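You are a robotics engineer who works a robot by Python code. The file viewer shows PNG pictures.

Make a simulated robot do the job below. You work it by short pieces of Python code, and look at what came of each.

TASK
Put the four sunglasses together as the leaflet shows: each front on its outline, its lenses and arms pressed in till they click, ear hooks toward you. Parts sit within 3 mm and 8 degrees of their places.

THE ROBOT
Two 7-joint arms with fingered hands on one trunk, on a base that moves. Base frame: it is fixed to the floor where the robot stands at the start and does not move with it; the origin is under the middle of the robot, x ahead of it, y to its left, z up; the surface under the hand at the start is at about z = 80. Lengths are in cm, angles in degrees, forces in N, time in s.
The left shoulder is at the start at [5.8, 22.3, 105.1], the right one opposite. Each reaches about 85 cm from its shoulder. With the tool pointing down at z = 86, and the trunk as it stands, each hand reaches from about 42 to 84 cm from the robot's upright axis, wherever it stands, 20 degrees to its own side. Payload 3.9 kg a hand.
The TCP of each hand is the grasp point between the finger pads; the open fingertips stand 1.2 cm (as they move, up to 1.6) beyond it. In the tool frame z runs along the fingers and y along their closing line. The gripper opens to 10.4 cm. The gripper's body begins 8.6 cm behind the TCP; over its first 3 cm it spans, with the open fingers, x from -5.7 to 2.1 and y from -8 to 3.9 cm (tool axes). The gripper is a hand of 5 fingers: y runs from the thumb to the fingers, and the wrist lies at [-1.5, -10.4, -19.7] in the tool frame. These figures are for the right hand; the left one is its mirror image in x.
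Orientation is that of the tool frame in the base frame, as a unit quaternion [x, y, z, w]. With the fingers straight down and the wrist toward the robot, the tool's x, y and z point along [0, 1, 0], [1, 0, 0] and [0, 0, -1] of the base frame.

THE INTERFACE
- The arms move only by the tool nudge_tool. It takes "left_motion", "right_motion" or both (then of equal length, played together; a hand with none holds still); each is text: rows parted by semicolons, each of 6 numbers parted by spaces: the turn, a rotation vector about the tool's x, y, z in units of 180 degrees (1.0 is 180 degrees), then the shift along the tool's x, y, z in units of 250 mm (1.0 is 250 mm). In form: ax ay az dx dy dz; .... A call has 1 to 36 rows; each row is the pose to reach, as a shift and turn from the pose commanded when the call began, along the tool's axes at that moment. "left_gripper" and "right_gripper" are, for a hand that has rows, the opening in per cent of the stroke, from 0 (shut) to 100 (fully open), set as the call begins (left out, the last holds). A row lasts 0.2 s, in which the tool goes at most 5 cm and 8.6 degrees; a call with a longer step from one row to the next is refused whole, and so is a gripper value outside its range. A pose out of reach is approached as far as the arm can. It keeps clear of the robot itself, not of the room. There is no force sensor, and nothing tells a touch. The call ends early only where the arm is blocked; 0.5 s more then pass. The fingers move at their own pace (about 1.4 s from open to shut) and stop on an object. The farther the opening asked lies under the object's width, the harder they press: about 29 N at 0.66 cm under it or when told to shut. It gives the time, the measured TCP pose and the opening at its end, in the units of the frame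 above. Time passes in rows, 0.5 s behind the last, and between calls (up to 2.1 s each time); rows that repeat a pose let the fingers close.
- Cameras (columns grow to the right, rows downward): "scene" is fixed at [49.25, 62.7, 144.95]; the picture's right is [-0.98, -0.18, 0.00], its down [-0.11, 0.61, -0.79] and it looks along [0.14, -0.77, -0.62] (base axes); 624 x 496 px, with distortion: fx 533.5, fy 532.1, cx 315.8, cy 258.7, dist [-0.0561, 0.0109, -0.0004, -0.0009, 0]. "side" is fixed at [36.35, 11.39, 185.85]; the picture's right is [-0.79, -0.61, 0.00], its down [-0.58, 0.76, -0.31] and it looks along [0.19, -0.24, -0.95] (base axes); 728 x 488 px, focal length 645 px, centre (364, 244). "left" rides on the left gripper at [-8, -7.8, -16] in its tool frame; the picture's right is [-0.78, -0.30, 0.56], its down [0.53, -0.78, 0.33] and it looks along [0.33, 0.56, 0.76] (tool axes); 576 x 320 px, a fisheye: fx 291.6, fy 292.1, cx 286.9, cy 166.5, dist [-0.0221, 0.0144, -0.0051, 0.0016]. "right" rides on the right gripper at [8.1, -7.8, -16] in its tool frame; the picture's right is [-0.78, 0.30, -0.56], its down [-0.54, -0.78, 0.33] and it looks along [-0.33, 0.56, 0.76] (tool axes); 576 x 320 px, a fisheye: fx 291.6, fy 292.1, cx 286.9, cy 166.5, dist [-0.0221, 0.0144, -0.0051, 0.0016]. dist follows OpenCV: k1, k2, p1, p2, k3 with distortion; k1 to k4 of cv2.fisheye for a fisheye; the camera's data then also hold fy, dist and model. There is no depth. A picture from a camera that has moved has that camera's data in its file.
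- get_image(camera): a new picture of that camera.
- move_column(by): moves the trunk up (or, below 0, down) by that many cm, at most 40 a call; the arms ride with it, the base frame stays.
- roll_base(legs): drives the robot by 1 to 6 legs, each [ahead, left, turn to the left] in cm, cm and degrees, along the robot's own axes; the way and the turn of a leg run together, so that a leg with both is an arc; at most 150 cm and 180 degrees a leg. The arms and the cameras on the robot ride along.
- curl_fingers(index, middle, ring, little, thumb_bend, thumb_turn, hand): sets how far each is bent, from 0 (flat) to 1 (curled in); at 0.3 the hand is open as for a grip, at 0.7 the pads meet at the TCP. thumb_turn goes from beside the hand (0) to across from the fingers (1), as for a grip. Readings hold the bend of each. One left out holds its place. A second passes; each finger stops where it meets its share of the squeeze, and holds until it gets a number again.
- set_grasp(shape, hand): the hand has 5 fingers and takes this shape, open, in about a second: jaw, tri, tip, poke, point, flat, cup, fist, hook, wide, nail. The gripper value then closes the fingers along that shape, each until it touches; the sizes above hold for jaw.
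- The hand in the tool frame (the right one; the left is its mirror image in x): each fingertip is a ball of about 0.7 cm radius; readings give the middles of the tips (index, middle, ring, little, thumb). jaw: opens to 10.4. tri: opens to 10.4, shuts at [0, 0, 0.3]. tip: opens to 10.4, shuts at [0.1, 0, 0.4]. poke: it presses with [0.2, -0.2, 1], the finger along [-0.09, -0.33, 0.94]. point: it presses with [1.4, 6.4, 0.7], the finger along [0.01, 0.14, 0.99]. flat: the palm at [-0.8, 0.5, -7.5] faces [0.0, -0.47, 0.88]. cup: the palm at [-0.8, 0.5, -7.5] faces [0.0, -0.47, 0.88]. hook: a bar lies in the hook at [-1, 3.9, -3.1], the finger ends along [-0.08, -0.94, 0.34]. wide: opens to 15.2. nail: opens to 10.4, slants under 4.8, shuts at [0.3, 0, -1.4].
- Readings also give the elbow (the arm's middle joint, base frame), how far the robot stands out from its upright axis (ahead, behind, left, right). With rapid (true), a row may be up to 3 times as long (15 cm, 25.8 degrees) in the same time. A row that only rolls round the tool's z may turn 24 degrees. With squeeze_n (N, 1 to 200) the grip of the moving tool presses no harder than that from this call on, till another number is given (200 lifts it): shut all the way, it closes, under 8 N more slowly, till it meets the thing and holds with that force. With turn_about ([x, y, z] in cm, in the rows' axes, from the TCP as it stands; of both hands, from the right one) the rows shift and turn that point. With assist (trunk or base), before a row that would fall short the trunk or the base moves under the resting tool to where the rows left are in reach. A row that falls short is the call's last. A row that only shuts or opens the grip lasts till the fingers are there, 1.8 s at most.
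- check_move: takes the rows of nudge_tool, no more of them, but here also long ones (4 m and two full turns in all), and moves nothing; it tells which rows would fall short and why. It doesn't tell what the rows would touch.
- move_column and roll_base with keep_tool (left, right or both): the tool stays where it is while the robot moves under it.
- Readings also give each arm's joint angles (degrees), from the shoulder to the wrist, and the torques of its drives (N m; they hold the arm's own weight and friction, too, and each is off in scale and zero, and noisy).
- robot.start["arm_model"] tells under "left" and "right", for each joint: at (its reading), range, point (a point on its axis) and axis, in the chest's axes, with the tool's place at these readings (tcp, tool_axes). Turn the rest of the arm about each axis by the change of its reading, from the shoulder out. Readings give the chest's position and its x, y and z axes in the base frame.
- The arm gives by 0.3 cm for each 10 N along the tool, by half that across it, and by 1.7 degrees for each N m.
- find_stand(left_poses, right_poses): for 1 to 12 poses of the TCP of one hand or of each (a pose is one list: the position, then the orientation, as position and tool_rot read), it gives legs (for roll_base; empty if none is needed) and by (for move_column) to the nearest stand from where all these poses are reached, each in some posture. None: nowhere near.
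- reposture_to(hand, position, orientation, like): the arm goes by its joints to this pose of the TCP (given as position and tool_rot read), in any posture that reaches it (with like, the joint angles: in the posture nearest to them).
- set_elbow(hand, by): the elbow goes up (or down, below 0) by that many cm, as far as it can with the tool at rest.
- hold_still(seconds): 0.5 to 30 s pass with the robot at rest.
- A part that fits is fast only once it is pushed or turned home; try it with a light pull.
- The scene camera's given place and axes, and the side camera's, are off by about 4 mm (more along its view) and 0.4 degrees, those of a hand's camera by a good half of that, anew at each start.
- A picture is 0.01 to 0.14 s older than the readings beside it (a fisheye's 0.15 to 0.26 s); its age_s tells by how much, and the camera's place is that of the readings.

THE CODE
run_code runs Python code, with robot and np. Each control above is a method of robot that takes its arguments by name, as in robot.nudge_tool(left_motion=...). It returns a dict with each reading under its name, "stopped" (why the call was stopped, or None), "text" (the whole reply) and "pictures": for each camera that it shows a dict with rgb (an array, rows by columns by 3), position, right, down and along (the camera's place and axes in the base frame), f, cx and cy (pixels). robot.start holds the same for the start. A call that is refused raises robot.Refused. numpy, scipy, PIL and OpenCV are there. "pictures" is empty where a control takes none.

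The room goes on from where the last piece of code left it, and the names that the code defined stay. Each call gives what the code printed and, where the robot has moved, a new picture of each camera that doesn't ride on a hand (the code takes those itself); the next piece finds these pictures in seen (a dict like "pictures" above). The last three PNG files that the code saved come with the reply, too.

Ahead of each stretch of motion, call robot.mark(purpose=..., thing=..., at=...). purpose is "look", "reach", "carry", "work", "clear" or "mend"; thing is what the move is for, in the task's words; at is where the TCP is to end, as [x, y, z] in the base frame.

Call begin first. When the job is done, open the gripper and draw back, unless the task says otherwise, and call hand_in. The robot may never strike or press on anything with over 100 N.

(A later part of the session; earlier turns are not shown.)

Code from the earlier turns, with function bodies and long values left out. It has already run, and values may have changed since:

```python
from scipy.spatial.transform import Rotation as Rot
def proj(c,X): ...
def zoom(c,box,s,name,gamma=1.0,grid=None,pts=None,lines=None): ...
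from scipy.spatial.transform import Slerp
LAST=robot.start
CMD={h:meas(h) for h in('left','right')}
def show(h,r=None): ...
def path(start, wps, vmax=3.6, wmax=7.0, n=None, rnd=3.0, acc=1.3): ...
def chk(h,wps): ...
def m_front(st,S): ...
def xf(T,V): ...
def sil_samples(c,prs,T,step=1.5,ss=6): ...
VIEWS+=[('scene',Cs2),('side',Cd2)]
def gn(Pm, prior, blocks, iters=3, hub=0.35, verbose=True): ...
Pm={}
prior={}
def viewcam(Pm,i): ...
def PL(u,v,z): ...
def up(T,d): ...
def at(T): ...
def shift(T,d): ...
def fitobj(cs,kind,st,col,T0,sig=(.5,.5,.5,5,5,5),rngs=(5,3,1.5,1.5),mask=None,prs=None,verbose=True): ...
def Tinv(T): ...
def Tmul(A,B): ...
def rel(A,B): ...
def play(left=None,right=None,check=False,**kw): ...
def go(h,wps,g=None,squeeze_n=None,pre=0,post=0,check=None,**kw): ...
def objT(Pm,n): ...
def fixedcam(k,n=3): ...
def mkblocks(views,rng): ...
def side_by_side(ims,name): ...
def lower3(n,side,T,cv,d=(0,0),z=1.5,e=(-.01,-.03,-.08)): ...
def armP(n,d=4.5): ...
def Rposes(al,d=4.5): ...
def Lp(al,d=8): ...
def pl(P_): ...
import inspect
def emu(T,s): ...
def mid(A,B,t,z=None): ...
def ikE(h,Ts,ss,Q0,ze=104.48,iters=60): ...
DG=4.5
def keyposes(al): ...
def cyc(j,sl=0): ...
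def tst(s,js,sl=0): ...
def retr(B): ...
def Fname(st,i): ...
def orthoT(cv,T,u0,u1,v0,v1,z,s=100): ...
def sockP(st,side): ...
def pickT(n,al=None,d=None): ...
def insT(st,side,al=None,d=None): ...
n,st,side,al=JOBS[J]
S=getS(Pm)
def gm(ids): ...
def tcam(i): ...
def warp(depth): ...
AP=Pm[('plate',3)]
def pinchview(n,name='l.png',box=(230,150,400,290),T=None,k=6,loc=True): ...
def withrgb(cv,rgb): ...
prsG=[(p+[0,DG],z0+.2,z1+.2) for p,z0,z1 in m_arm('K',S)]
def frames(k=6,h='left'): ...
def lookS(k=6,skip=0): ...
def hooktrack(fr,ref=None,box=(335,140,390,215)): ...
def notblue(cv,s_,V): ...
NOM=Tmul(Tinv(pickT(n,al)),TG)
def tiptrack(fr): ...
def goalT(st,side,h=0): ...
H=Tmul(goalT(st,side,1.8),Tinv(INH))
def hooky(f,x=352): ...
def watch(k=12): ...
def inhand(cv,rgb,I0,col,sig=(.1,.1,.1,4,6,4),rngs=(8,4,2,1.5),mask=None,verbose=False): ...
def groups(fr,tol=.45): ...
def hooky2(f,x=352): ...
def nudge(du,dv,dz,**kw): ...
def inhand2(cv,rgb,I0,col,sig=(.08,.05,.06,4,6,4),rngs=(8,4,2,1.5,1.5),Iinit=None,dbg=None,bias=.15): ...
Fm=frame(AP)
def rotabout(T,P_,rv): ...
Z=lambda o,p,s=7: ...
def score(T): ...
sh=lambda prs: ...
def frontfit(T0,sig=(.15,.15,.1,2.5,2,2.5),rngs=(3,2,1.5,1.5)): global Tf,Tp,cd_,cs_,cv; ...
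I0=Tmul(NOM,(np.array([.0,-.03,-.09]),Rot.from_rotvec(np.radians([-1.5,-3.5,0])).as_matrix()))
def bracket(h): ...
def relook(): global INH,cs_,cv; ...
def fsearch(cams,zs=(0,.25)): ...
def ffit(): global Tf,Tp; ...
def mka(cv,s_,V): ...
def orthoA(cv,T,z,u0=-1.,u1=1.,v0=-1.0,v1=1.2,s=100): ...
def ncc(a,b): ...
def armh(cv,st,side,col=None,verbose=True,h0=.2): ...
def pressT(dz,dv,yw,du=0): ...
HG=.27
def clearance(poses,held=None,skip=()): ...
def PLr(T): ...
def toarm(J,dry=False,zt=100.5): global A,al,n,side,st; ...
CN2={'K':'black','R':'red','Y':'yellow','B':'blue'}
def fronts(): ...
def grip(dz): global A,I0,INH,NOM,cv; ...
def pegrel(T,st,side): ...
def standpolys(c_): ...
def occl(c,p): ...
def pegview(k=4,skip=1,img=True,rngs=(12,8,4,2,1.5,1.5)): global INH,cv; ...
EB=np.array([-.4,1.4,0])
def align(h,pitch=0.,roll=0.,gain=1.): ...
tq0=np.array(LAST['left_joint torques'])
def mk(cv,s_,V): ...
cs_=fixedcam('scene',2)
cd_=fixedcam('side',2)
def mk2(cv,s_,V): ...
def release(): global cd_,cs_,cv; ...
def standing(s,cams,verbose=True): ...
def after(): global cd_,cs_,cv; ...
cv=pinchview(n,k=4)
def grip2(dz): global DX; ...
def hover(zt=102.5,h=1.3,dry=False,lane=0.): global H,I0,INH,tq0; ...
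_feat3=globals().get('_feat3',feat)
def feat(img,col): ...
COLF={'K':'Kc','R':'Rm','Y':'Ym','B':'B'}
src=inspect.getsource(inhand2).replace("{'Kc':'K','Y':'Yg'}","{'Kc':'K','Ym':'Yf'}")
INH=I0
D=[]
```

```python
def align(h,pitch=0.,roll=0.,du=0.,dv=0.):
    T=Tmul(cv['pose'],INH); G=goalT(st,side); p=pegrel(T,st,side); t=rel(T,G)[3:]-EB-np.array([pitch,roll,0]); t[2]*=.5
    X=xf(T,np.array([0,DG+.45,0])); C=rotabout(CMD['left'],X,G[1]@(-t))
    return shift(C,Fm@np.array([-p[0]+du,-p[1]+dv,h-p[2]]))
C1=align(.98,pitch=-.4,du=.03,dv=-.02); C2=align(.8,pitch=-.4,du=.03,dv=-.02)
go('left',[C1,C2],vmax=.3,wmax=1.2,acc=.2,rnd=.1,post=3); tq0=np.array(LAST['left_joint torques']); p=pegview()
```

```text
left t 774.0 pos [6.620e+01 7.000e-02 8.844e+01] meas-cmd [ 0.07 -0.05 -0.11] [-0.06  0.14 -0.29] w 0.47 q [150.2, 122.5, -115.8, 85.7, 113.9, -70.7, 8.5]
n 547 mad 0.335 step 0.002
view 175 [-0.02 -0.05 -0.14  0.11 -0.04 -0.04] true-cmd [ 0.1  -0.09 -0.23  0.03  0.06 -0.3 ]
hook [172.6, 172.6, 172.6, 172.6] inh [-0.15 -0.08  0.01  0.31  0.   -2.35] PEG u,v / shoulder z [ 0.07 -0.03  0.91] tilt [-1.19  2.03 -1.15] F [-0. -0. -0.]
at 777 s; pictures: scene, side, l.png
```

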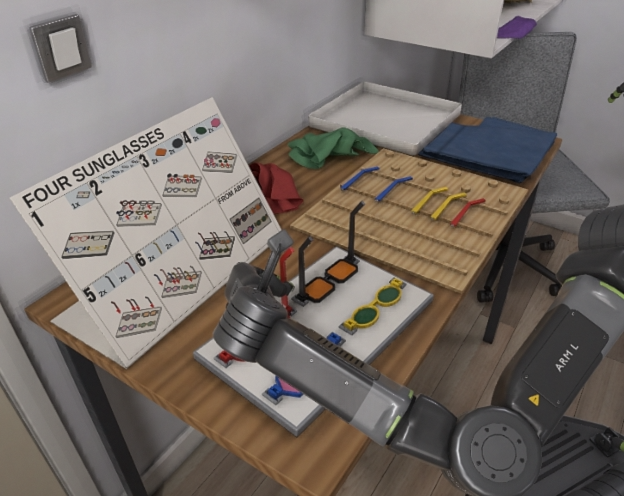

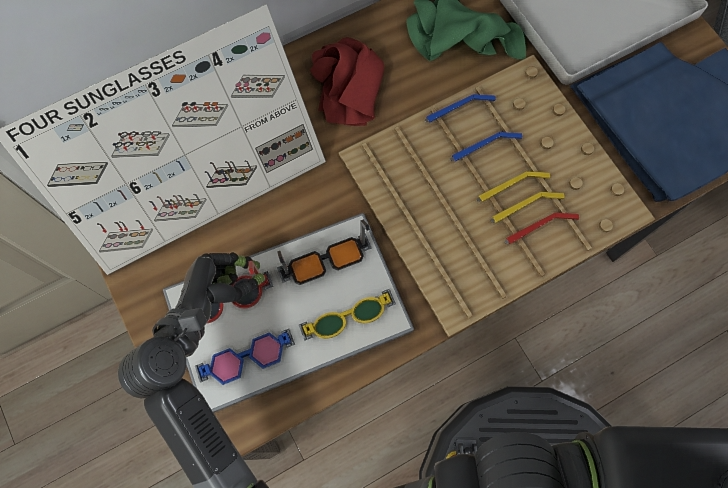

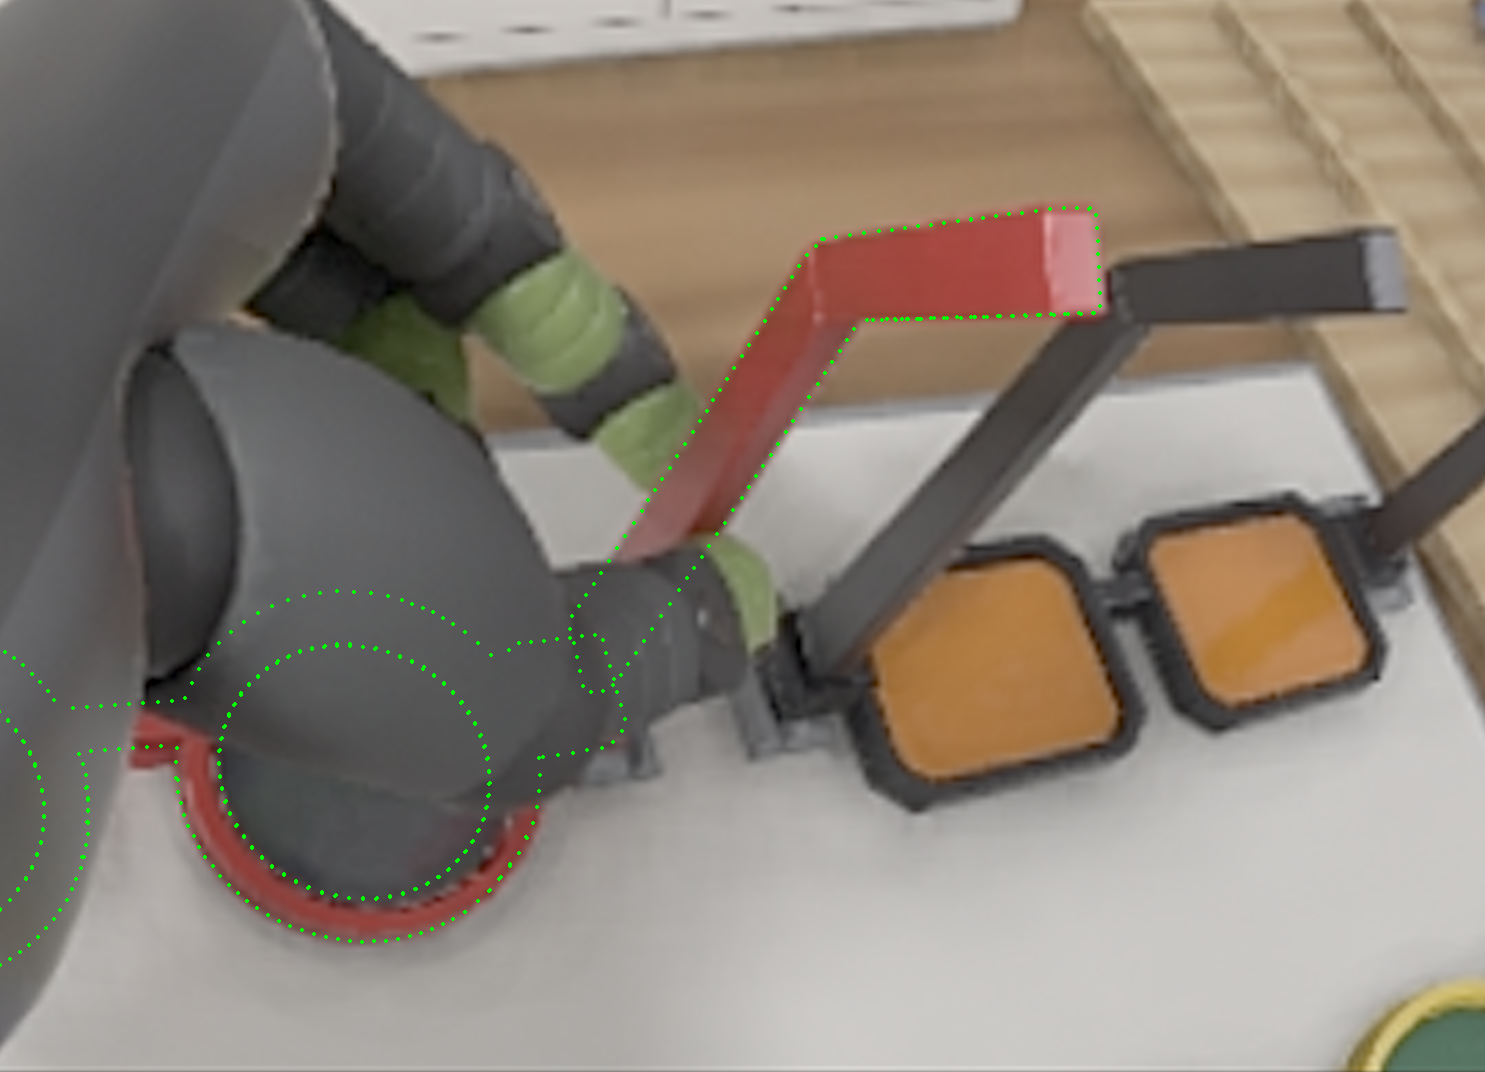

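```python
def enter(p,h=.2,ub=-.02,vb=-.03):
    robot.mark(purpose='work',thing=CN2[st]+' arm',at=at(up(CMD['left'],HG-p[2])))
    C0=CMD['left']; dz=h-p[2]; du,dv=ub-p[0],vb-p[1]
    play(left=[shift(C0,Fm@np.array([du*a,dv*a,dz*b])) for a,b in((.8,.1),(1,.3),(1,.55),(1,.8),(1,.95),(1,1))]); show('left')
enter(p,.25); SIGH=(.08,.08,.06,4,6,4); p=pegview(); print(cv['pose'][0][2])
```

```text
left t 779.6 pos [65.99  0.19 88.25] meas-cmd [-0.06  0.03  0.36] [-0.24  0.04 -0.2 ] w 0.47 q [150.2, 122.9, -116.1, 85.9, 114.0, -70.4, 8.1]
n 551 mad 0.342 step 0.002
view 176 [ 0.01 -0.13 -0.15  0.12 -0.04 -0.12] true-cmd [-0.01 -0.14  0.13 -0.07 -0.02 -0.3 ]
hook [167.6, 167.5, 167.5, 167.6] inh [-0.13 -0.17 -0.08  1.2  -3.3  -0.89] PEG u,v / shoulder z [-0.18 -0.14  0.71] tilt [-0.28 -1.24  0.21] F [-1.3  2.2  4.6]
88.02823131475223
at 782 s; pictures: scene, side, l.png
```

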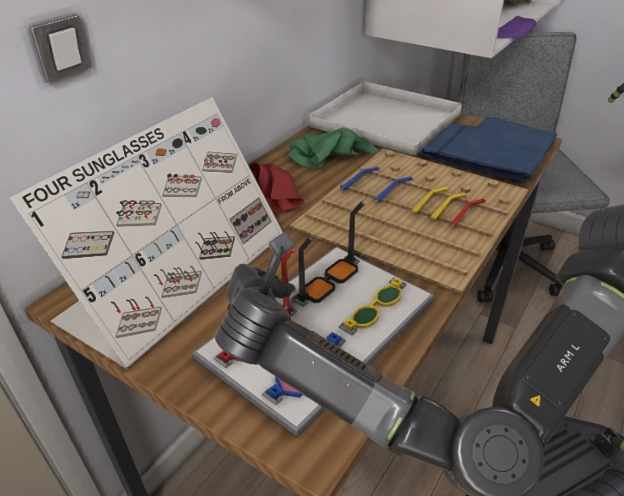

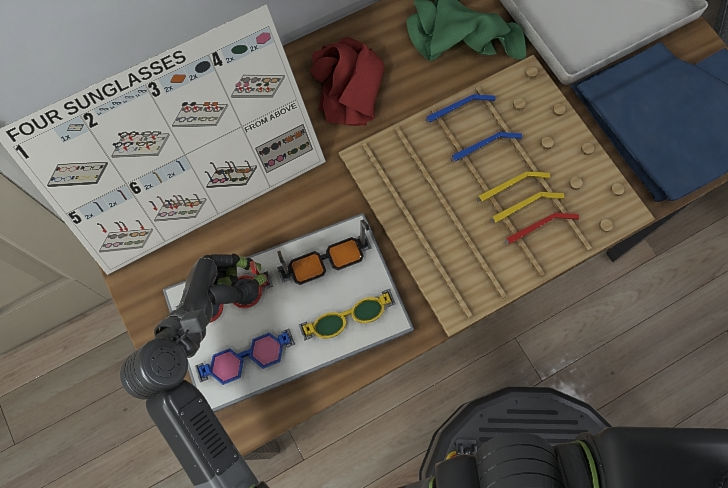

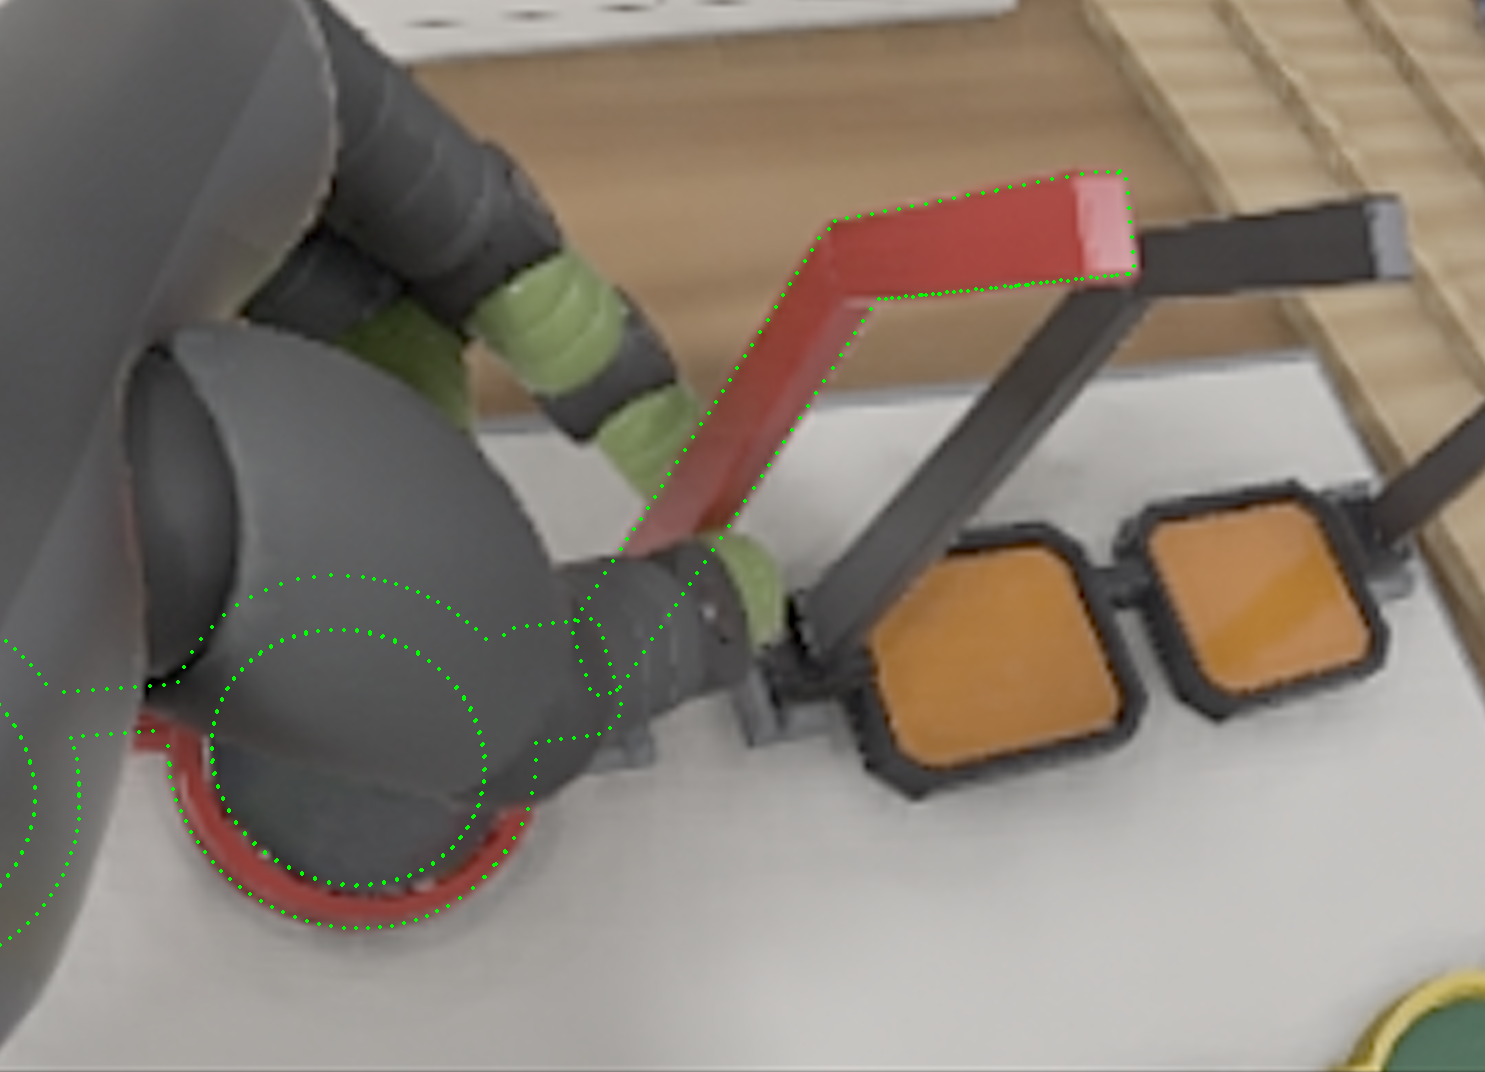

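```python
robot.mark(purpose='mend',thing='red arm',at=at(up(CMD['left'],.5)))
C0=CMD['left']
play(left=[shift(C0,Fm@np.array(d)) for d in([0,0,.25],[.03,.02,.5],[.11,.06,.58],[.14,.07,.56],[.14,.07,.52],[.14,.07,.52])]); show('left'); tq0=np.array(LAST['left_joint torques'])
p=pegview(); print(cv['pose'][0][2])
```

```text
left t 784.5 pos [66.2   0.2  88.41] meas-cmd [-0.    0.05 -0.  ] [ 0.06  0.04 -0.23] w 0.49 q [149.9, 122.5, -115.7, 85.8, 114.0, -70.6, 8.4]
n 559 mad 0.32 step 0.003
view 177 [-0.01 -0.12 -0.04 -0.    0.02 -0.05] true-cmd [-0.03 -0.09 -0.12  0.05  0.04 -0.27]
hook [184.2, 175.2, 169.9, 169.9] inh [-0.14 -0.15 -0.02  0.8  -1.37 -1.7 ] PEG u,v / shoulder z [-0.04 -0.01  0.95] tilt [-0.64  0.64 -0.5 ] F [-0. -0. -0.]
88.29163870772624
at 788 s; pictures: scene, side, l.png
```

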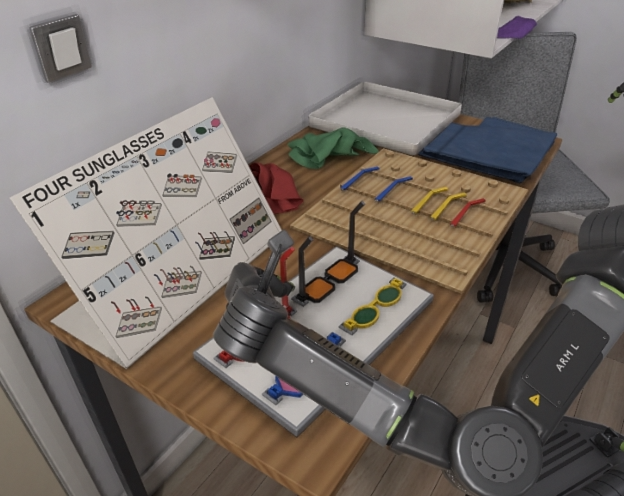

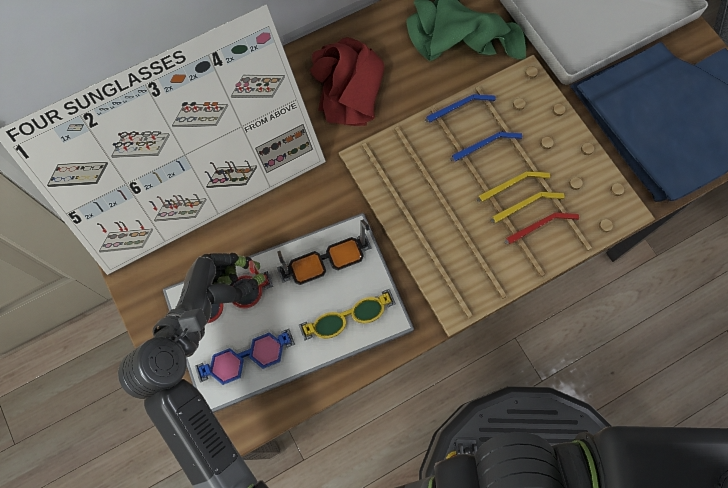

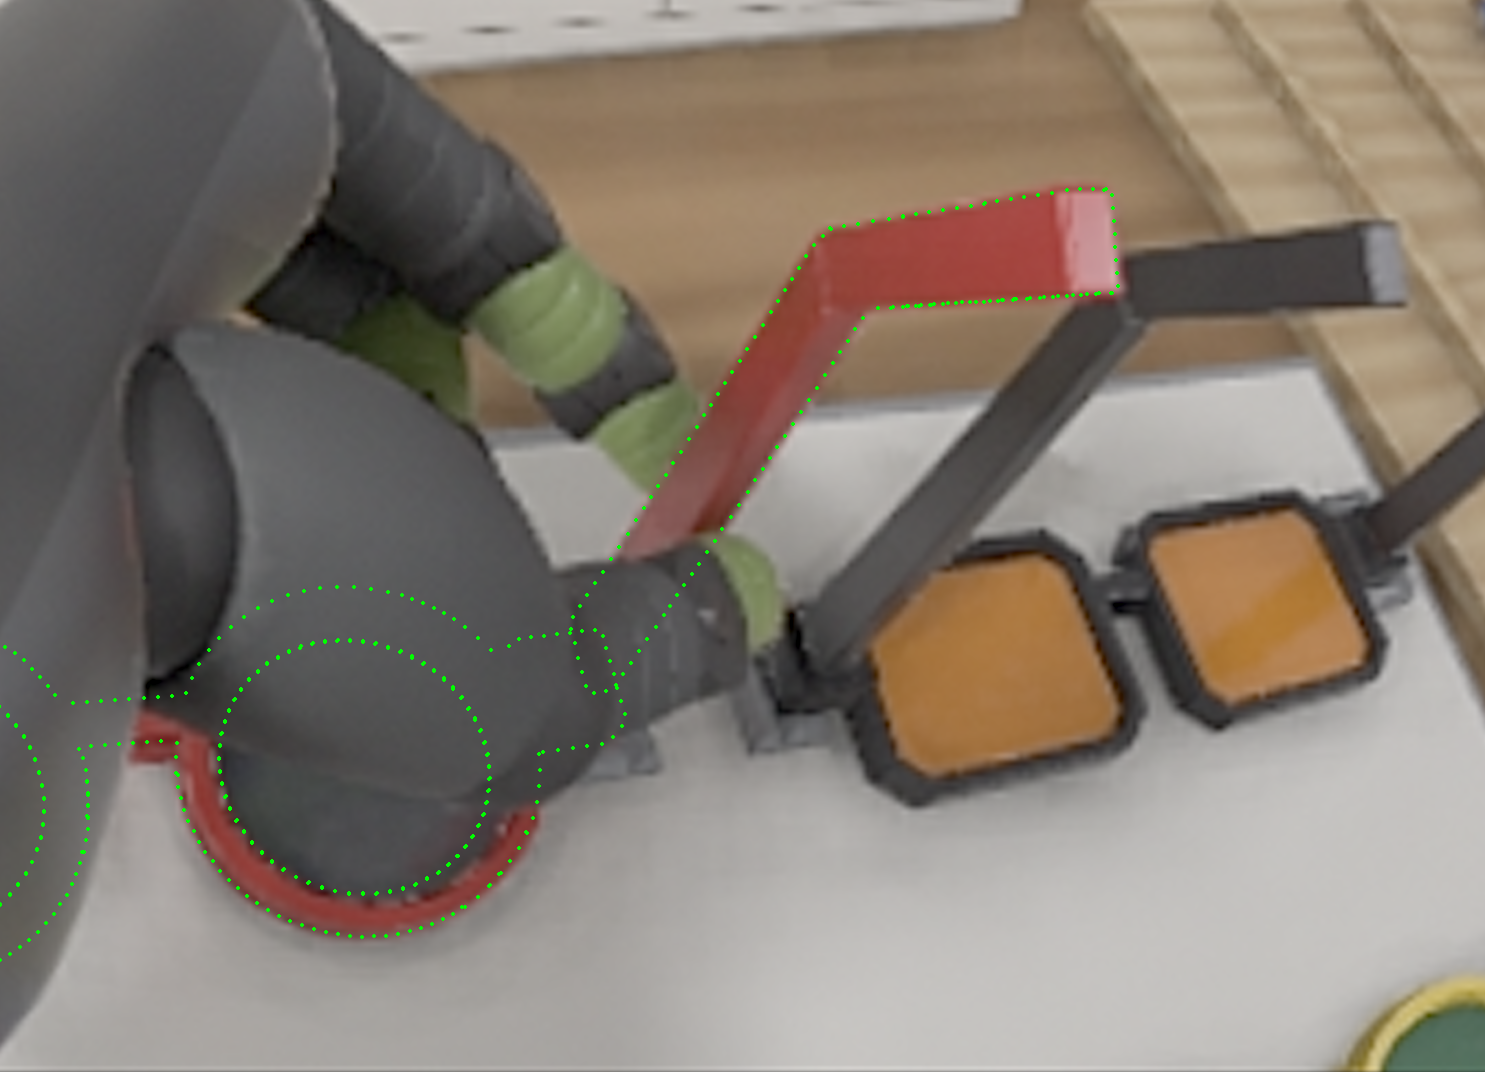

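```python
def enter(p,h=.2,ub=0.,vb=.02):
    ref=hooky2(cv)
    for k in range(8):
        a,b=[hooky2(x) for x in frames(2)]
        if abs(a-b)<.3 and abs(b-ref)<3.5: break
    print('hook',round(ref,1),round(b,1),k)
    robot.mark(purpose='work',thing=CN2[st]+' arm',at=at(up(CMD['left'],HG-p[2])))
    C0=CMD['left']; dz=h-p[2]; du,dv=ub-p[0]-(b-ref)*.024,vb-p[1]
    play(left=[shift(C0,Fm@np.array([du*a,dv*a,dz*b])) for a,b in((.9,.12),(1,.35),(1,.62),(1,.85),(1,1))]); show('left')
enter(p,.25,ub=.02,vb=.03); p=pegview(); print(cv['pose'][0][2])
```

```text
hook 169.9 170.6 2
left t 794.3 pos [6.629e+01 8.000e-02 8.800e+01] meas-cmd [ 0.03 -0.09  0.29] [-0.21 -0.12 -0.32] w 0.5 q [150.2, 122.6, -116.6, 85.1, 114.4, -70.1, 7.4]
n 548 mad 0.318 step 0.003
view 178 [-0.05 -0.   -0.1   0.01  0.02 -0.01] true-cmd [ 0.02 -0.12  0.2  -0.21 -0.09 -0.26]
hook [165.7, 165.7, 165.8, 165.8] inh [-0.06 -0.26 -0.12  0.9  -2.74 -1.  ] PEG u,v / shoulder z [ 0.1  -0.07  0.69] tilt [-0.69 -0.73 -0.03] F [ 0.2 -0.7  5.1]
87.91501337455361
at 797 s; pictures: scene, side, l.png
```

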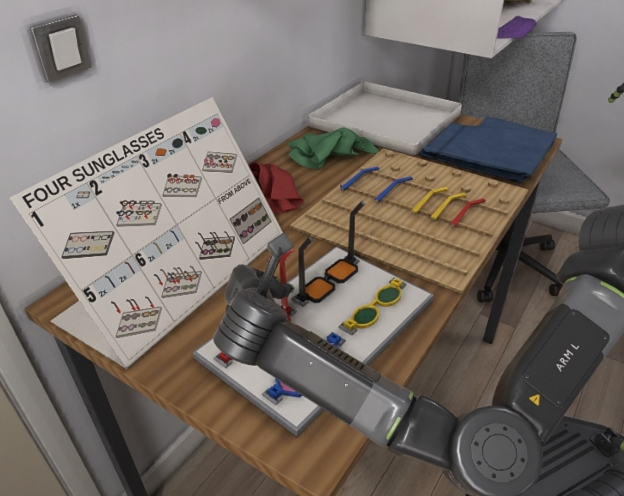

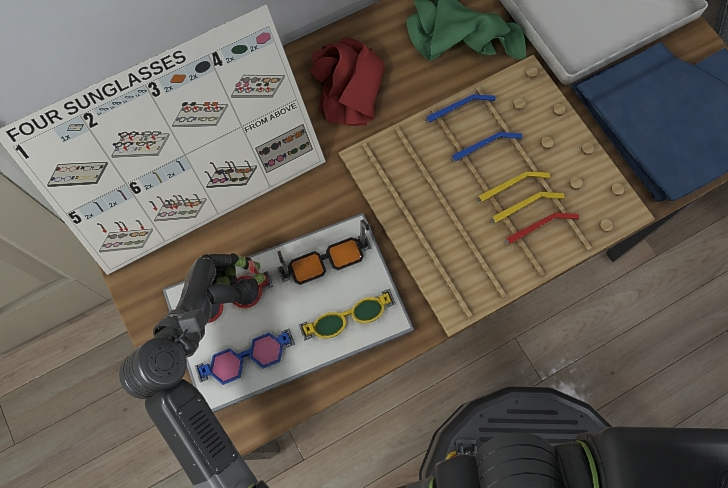

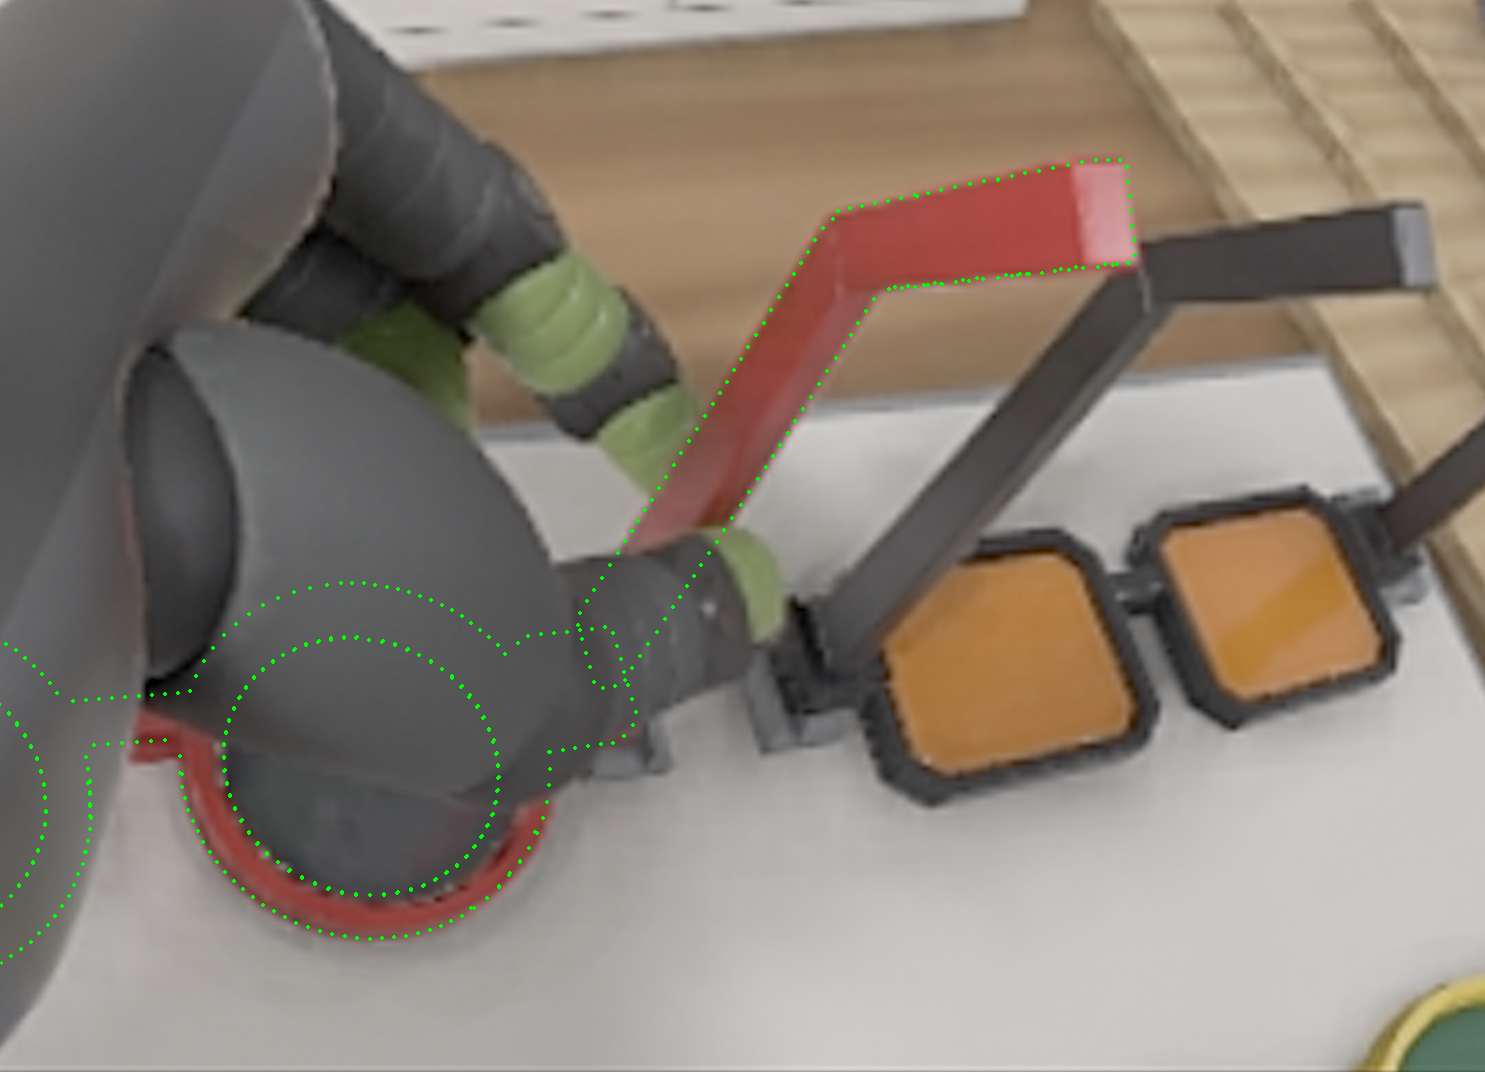

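```python
def outer(stt,T):
    def m(cv,s_,V):
        X=V[s_['a']]; ins=np.sum(s_['n']*(s_['p']-proj(cv,xf(T,np.c_[0*X[:,0],np.sign(X[:,1])*S['dl'],X[:,2]]))),1)<0
        return ins|((abs(X[:,1])>5.9)&(X[:,2]<.1))
    return m
def frontrel(i,stt):
    c_=VIEWS[i][1]; old=c_.get('skip'); c_['skip']=[Fname(stt,i)]; sv={j:Pm[('v',i,j)] for j in range(6)}
    B=mkblocks([i],2); gn(Pm,{('v',i,j):prior[('v',i,j)] for j in range(6)},B,iters=3,hub=.5,verbose=False); cv_=viewcam(Pm,i)
    for j in range(6): Pm[('v',i,j)]=sv[j]
    if old is None: c_.pop('skip')
    else: c_['skip']=old
    F=objT(Pm,'F'+stt); T=fitobj(cv_,'front',stt,stt,F,sig=(.2,.2,.01,.02,.02,.5),rngs=(3,1.5,1.5),mask=outer(stt,F),verbose=False)
    return np.round(F[1].T@(xf(T,np.array([.6,side*4,0]))-xf(F,np.array([.6,side*4,0]))),2)
for i in range(174,179): print(i,frontrel(i,'R'))
```

```text
174 [-0.   0.1  0. ]
175 [-0.02  0.06 -0.  ]
176 [-0.01  0.11 -0.  ]
177 [-0.01  0.08 -0.  ]
178 [-0.01  0.07 -0.  ]
at 797 s; pictures: none, as the robot has not moved
```

```python
pr={('FR',j):prior[('FR',j)] for j in(0,1,3)}
for i in range(174,179): pr.update({('v',i,j):prior[('v',i,j)] for j in range(6)})
F_old=objT(Pm,'FR'); gn(Pm,pr,mkblocks(list(range(174,179))+[170,171],1.5),iters=3,hub=.5,verbose=False); print('front update',rel(objT(Pm,'FR'),F_old))
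robot.mark(purpose='mend',thing='red arm',at=at(up(CMD['left'],.5)))
C0=CMD['left']
play(left=[shift(C0,Fm@np.array(d)) for d in([0,0,.25],[-.02,.04,.5],[-.06,.12,.58],[-.07,.14,.56],[-.07,.14,.52],[-.07,.14,.52])]); show('left'); tq0=np.array(LAST['left_joint torques'])
p=pegview(); print(cv['pose'][0][2],frontrel(len(VIEWS)-1,'R'))
F=objT(Pm,'FR'); T=fitobj(cv,'front','R','R',F,sig=(.2,.2,.01,.02,.02,.5),rngs=(3,1.5,1.5),mask=outer('R',F),verbose=False); print(rel(T,F))
```

```text
front update [-0.01  0.03  0.    0.    0.   -0.05]
left t 799.4 pos [66.27  0.17 88.1 ] meas-cmd [-0.   -0.15 -0.13] [ 0.03  0.08 -0.18] w 0.48 q [149.8, 122.5, -116.0, 85.4, 114.3, -70.4, 7.8]
n 551 mad 0.317 step 0.002
view 179 [-0.09 -0.03 -0.06  0.03 -0.   -0.05] true-cmd [-0.03 -0.15 -0.19  0.06  0.06 -0.24]
hook [172.5, 172.4, 172.5, 172.6] inh [-0.11 -0.23 -0.05  0.16  2.33 -3.29] PEG u,v / shoulder z [ 0.15 -0.    0.79] tilt [-1.36  4.23 -2.12] F [-0. -0. -0.]
88.04425875758083 [ 0.    0.05 -0.  ]
[-0.    0.01 -0.   -0.   -0.    0.06]
at 802 s; pictures: scene, side, l.png
```

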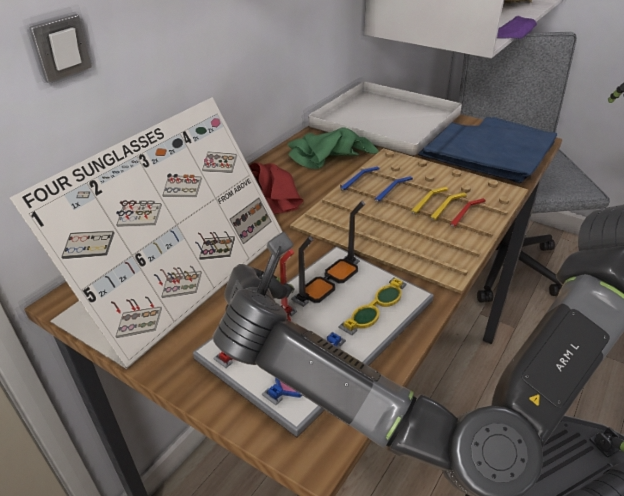

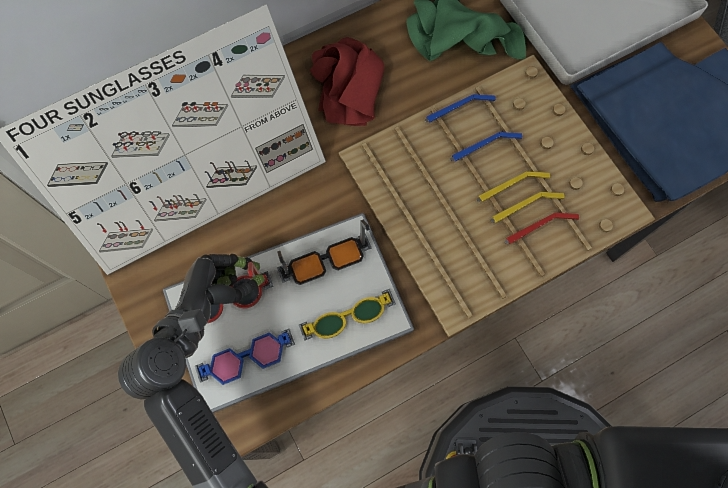

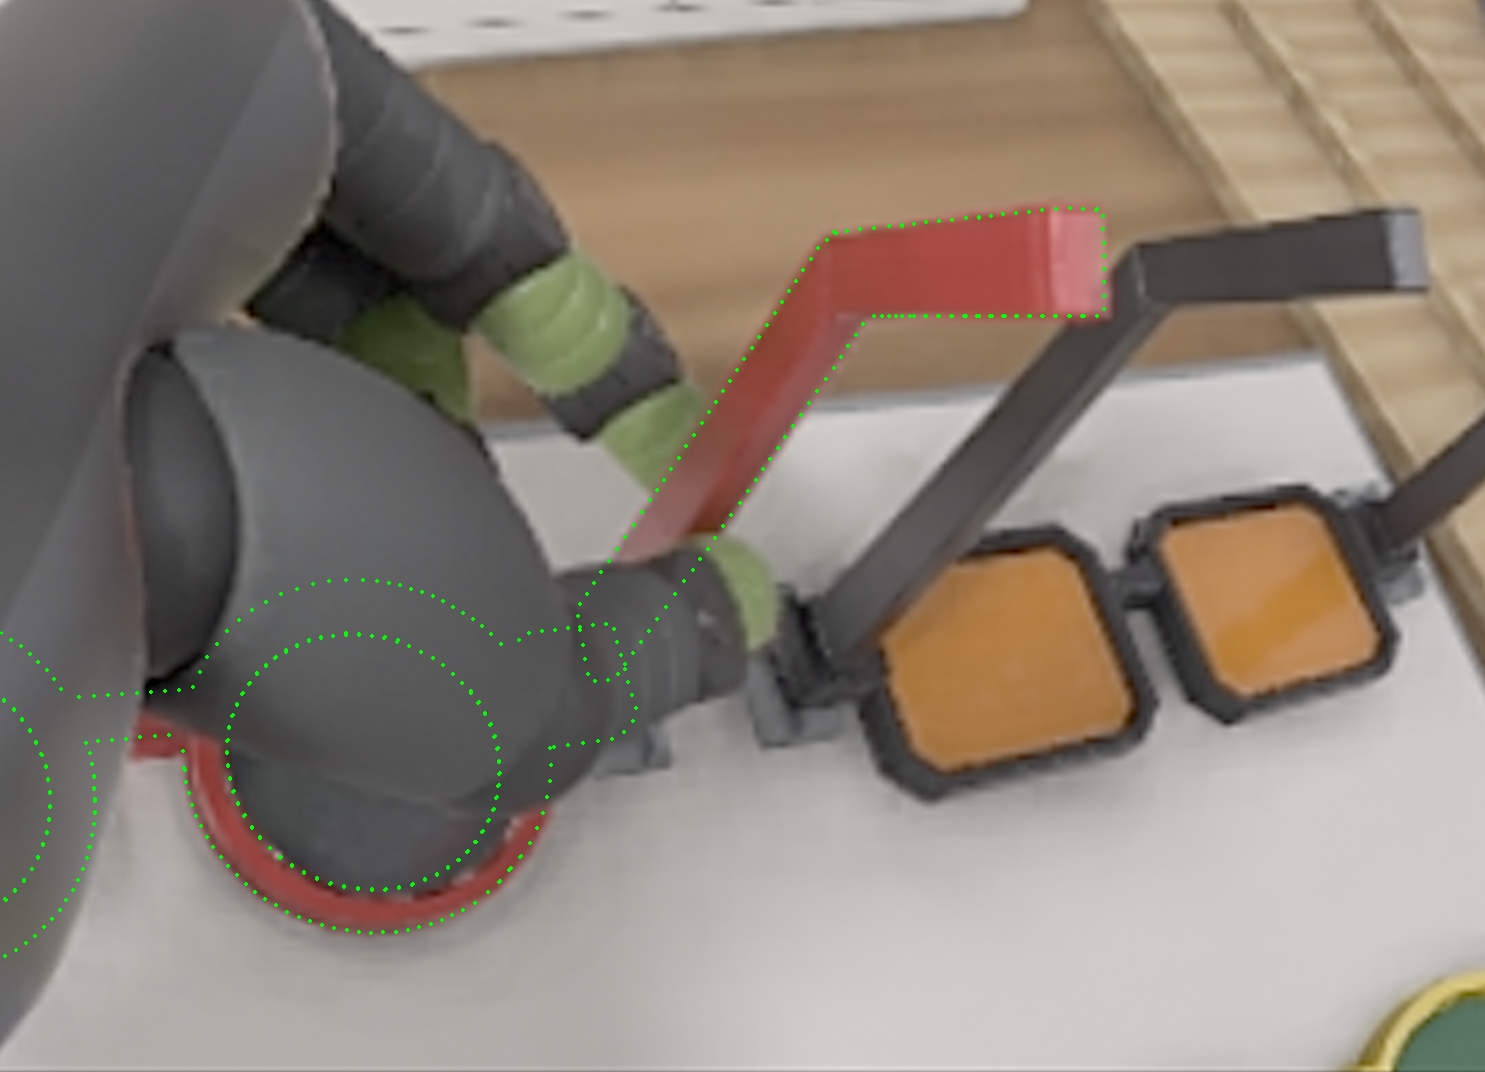

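```python
I0=Tmul(NOM,(np.array([-.11,-.15,-.03]),I0[1].T@I0[1])); I0=(I0[0],INH[1])
fr=frames(10); D=[]
for x in fr:
    I=inhand2(cv,x['rgb'],(I0[0],INH[1]),'Rm',sig=SIGH,rngs=(12,8,4,2,1.5)); print(round(hooky2(x),1),rel(I,NOM),pegrel(Tmul(cv['pose'],I),st,side))
```

```text
172.4 [-0.13 -0.25 -0.06  0.09  2.3  -3.22] [ 0.12 -0.02  0.81]
172.4 [-0.13 -0.26 -0.06 -0.02  2.4  -3.33] [ 0.13 -0.02  0.82]
172.4 [-0.13 -0.26 -0.05  0.06  2.33 -3.31] [ 0.13 -0.01  0.82]
172.4 [-0.14 -0.25 -0.05  0.08  2.24 -3.2 ] [ 0.11 -0.    0.81]
172.4 [-0.13 -0.26 -0.05  0.07  2.43 -3.23] [ 0.12 -0.01  0.82]
172.4 [-0.13 -0.25 -0.05  0.12  2.49 -3.26] [ 0.13 -0.01  0.81]
172.4 [-0.13 -0.26 -0.05  0.06  2.49 -3.32] [ 0.13 -0.01  0.82]
172.4 [-0.14 -0.27 -0.05  0.04  2.46 -3.3 ] [ 0.12 -0.01  0.83]
172.3 [-0.15 -0.26 -0.05  0.48  1.35 -3.07] [0.09 0.03 0.82]
172.3 [-0.15 -0.28 -0.06  0.37  1.47 -3.17] [0.1  0.01 0.84]
at 809 s; pictures: none, as the robot has not moved
```

```python
import inspect
print(n,st,side,at(CMD['left']),LAST['left_elbow'],LAST['left_joint angles'] if 'left_joint angles' in LAST else [k for k in LAST])
p=pegview()
```

```text
a7 R -1 [66.3, 0.3, 88.2] [36.52, 27.63, 91.85] [149.8, 122.5, -116.0, 85.4, 114.3, -70.4, 7.8]
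n 561 mad 0.335 step 0.003
view 180 [-0.08 -0.03 -0.07  0.02  0.01 -0.07] true-cmd [-0.02 -0.15 -0.2   0.05  0.07 -0.26]
hook [172.2, 172.2, 172.1, 172.1] inh [-0.14 -0.27 -0.06  0.44  1.38 -3.06] PEG u,v / shoulder z [0.11 0.02 0.81] tilt [-1.08  3.3  -1.87] F [-0. -0. -0.]
at 813 s; pictures: l.png
```

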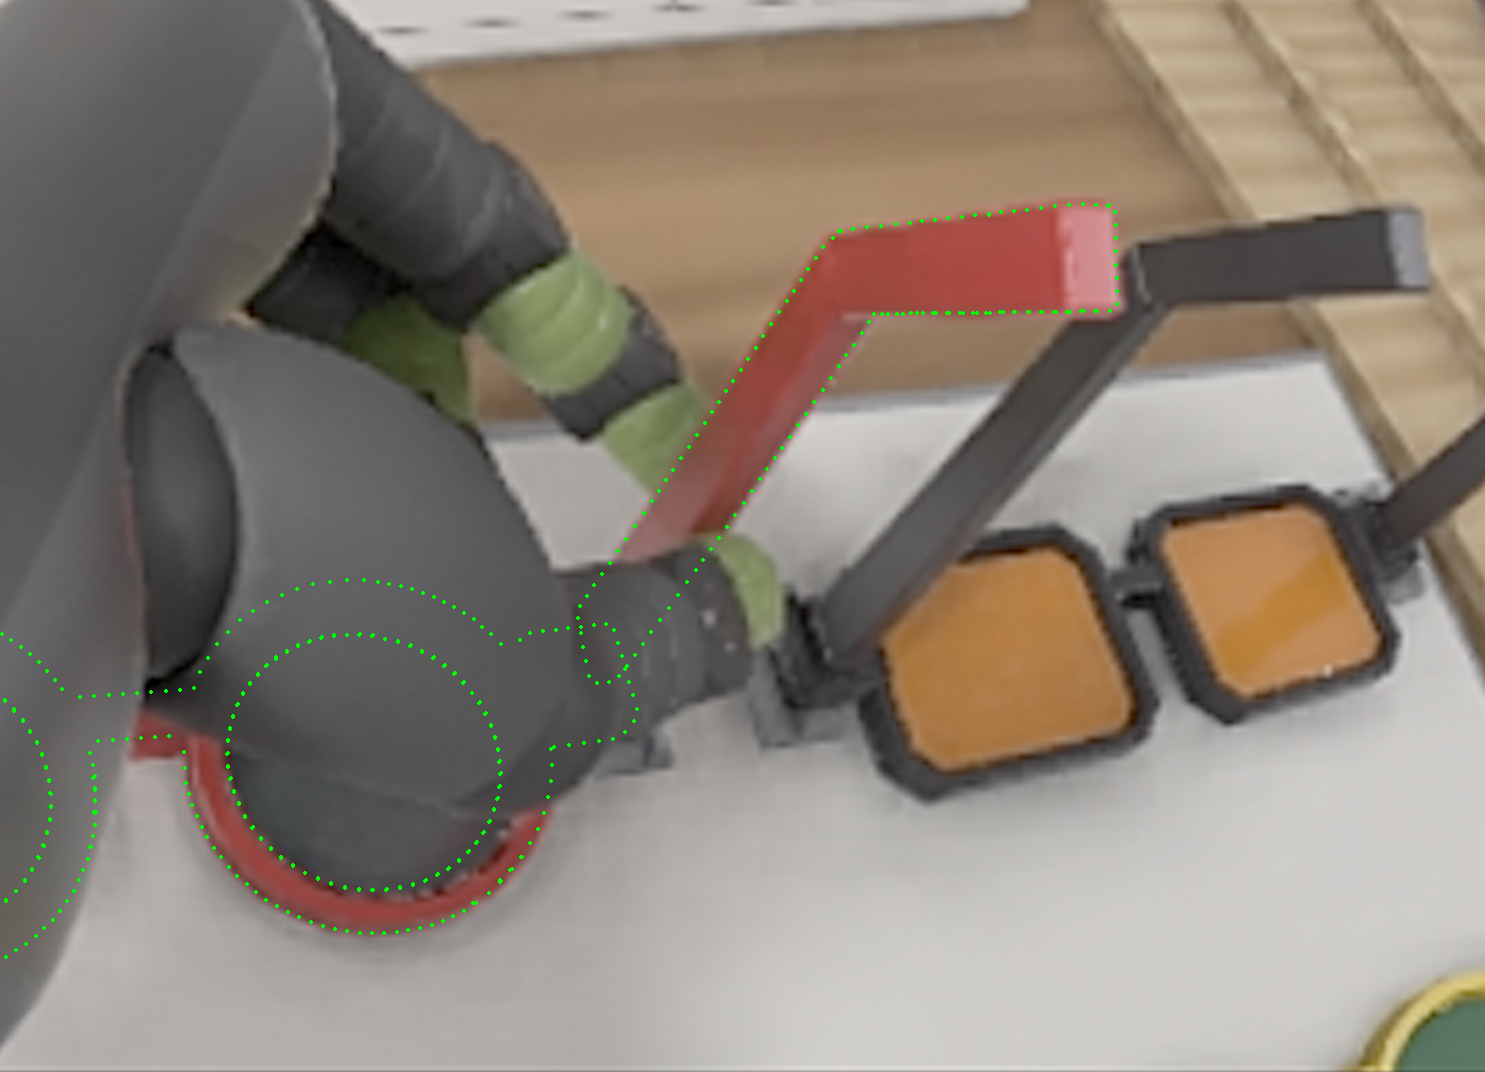

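```python
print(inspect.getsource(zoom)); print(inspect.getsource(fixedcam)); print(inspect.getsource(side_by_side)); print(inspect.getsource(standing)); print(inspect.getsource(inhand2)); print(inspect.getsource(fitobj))
cs_=fixedcam('scene',4); cd_=fixedcam('side',4)
T=Tmul(cv['pose'],INH)
for c,nm in ((cs_,'s.png'),(cd_,'d.png')):
    q=proj(c,sockP(st,side)[None]+[0,0,3])[0]; x,y=int(q[0]),int(q[1])
    zoom(c,(x-55,y-50,x+55,y+50),10,nm,.7,pts=np.r_[sil_samples(c,prsG,T,step=2.5)['p'],sil_samples(c,m_front(st,S),objT(Pm,'F'+st),step=2.5)['p']])
print(Fm, AP, DG, HG, EB)
```

```text
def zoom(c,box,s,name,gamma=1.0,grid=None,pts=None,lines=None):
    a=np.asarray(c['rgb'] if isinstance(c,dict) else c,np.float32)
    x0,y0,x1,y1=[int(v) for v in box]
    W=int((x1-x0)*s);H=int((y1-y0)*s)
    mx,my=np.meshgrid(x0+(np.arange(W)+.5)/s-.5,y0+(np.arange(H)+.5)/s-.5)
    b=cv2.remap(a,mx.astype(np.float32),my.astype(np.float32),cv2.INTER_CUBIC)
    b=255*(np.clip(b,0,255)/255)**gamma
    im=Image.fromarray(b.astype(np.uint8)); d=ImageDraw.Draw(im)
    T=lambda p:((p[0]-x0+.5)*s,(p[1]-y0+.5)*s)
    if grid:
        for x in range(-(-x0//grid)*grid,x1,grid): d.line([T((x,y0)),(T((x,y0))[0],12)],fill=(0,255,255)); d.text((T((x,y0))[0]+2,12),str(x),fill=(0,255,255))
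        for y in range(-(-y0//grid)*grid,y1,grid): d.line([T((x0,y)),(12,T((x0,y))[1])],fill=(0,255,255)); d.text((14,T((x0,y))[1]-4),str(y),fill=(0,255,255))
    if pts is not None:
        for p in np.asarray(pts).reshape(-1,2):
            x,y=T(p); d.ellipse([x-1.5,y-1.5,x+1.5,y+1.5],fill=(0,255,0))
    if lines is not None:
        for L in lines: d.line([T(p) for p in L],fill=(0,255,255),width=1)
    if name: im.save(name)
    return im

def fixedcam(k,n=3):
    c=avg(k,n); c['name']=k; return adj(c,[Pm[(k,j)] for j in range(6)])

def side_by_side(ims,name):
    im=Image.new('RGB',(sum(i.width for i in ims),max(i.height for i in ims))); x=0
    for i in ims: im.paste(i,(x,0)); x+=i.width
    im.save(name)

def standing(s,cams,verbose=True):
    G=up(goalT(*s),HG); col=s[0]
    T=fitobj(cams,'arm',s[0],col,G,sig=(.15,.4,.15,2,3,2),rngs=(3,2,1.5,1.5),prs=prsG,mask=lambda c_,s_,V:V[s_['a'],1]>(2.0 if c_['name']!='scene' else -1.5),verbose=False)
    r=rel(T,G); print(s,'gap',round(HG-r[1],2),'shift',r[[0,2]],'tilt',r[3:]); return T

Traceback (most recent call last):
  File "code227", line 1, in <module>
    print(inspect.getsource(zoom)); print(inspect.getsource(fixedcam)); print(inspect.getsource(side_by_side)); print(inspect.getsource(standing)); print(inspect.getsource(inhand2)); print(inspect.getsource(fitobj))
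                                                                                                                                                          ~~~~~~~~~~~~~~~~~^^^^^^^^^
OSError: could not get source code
at 813 s; pictures: none, as the robot has not moved
```

```python
cs_=fixedcam('scene',4); cd_=fixedcam('side',4)
T=Tmul(cv['pose'],INH)
for c,nm in ((cs_,'s.png'),(cd_,'d.png')):
    q=proj(c,sockP(st,side)[None]+[0,0,3])[0]; x,y=int(q[0]),int(q[1])
    zoom(c,(x-55,y-50,x+55,y+50),10,nm,.7,pts=np.r_[sil_samples(c,prsG,T,step=2.5)['p'],sil_samples(c,m_front(st,S),objT(Pm,'F'+st),step=2.5)['p']])
print(Fm, AP, DG, HG, EB); print(S)
```

```text
[[ 0.86214663  0.50665885  0.        ]
 [-0.50665885  0.86214663  0.        ]
 [ 0.          0.          1.        ]] -30.441532403086192 4.5 0.27 [-0.4  1.4  0. ]
{'Rr': np.float64(2.2379723190026164), 'Yu': np.float64(1.5332065565791404), 'Yv': np.float64(2.2765918134335226), 'Ba': np.float64(2.027844689103699), 'Ku': np.float64(1.7941925472856803), 'Kv': np.float64(2.2989098406281134), 'Kc': np.float64(0.4162260507115076), 'dl': np.float64(3.3466641563163164), 'oi': np.float64(0.025199530490365718), 'oo': np.float64(0.45059629212516344), 'eu': np.float64(0.593943825097044), 'fi': np.float64(0.11423387354740244), 'fo': np.float64(0.4473446048883372), 'fh': np.float64(0.6020710719818887), 'li': np.float64(-0.19643815924043145), 'lh': np.float64(0.04651449667559258), 'ew': np.float64(0.7742374249749562), 'e0': np.float64(5.903523747639952), 'e1': np.float64(7.346245735117731), 'eh': np.float64(0.9475595071807568), 'bu': np.float64(0.9149218433472804), 'bw': np.float64(0.2605505204821289), 'b0': np.float64(0.003235243964991158), 'b1': np.float64(0.4692319351285904), 'lt': np.float64(0.13196587523037698), 'aL': np.float64(9.551389241966037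), 'aw0': np.float64(0.5746207958706043), 'aw1': np.float64(0.3782533277774459), 'aw2': np.float64(0.40335132876887103), 'aa': np.float64(33.34489457743487), 'ah': np.float64(3.989232037754138), 'at': np.float64(0.37775547854382036), 'ak': np.float64(-0.032564482830145194), 'px': np.float64(5.191884035739645), 'py': np.float64(8.790479387259536)}
at 819 s; pictures: s.png, d.png
```

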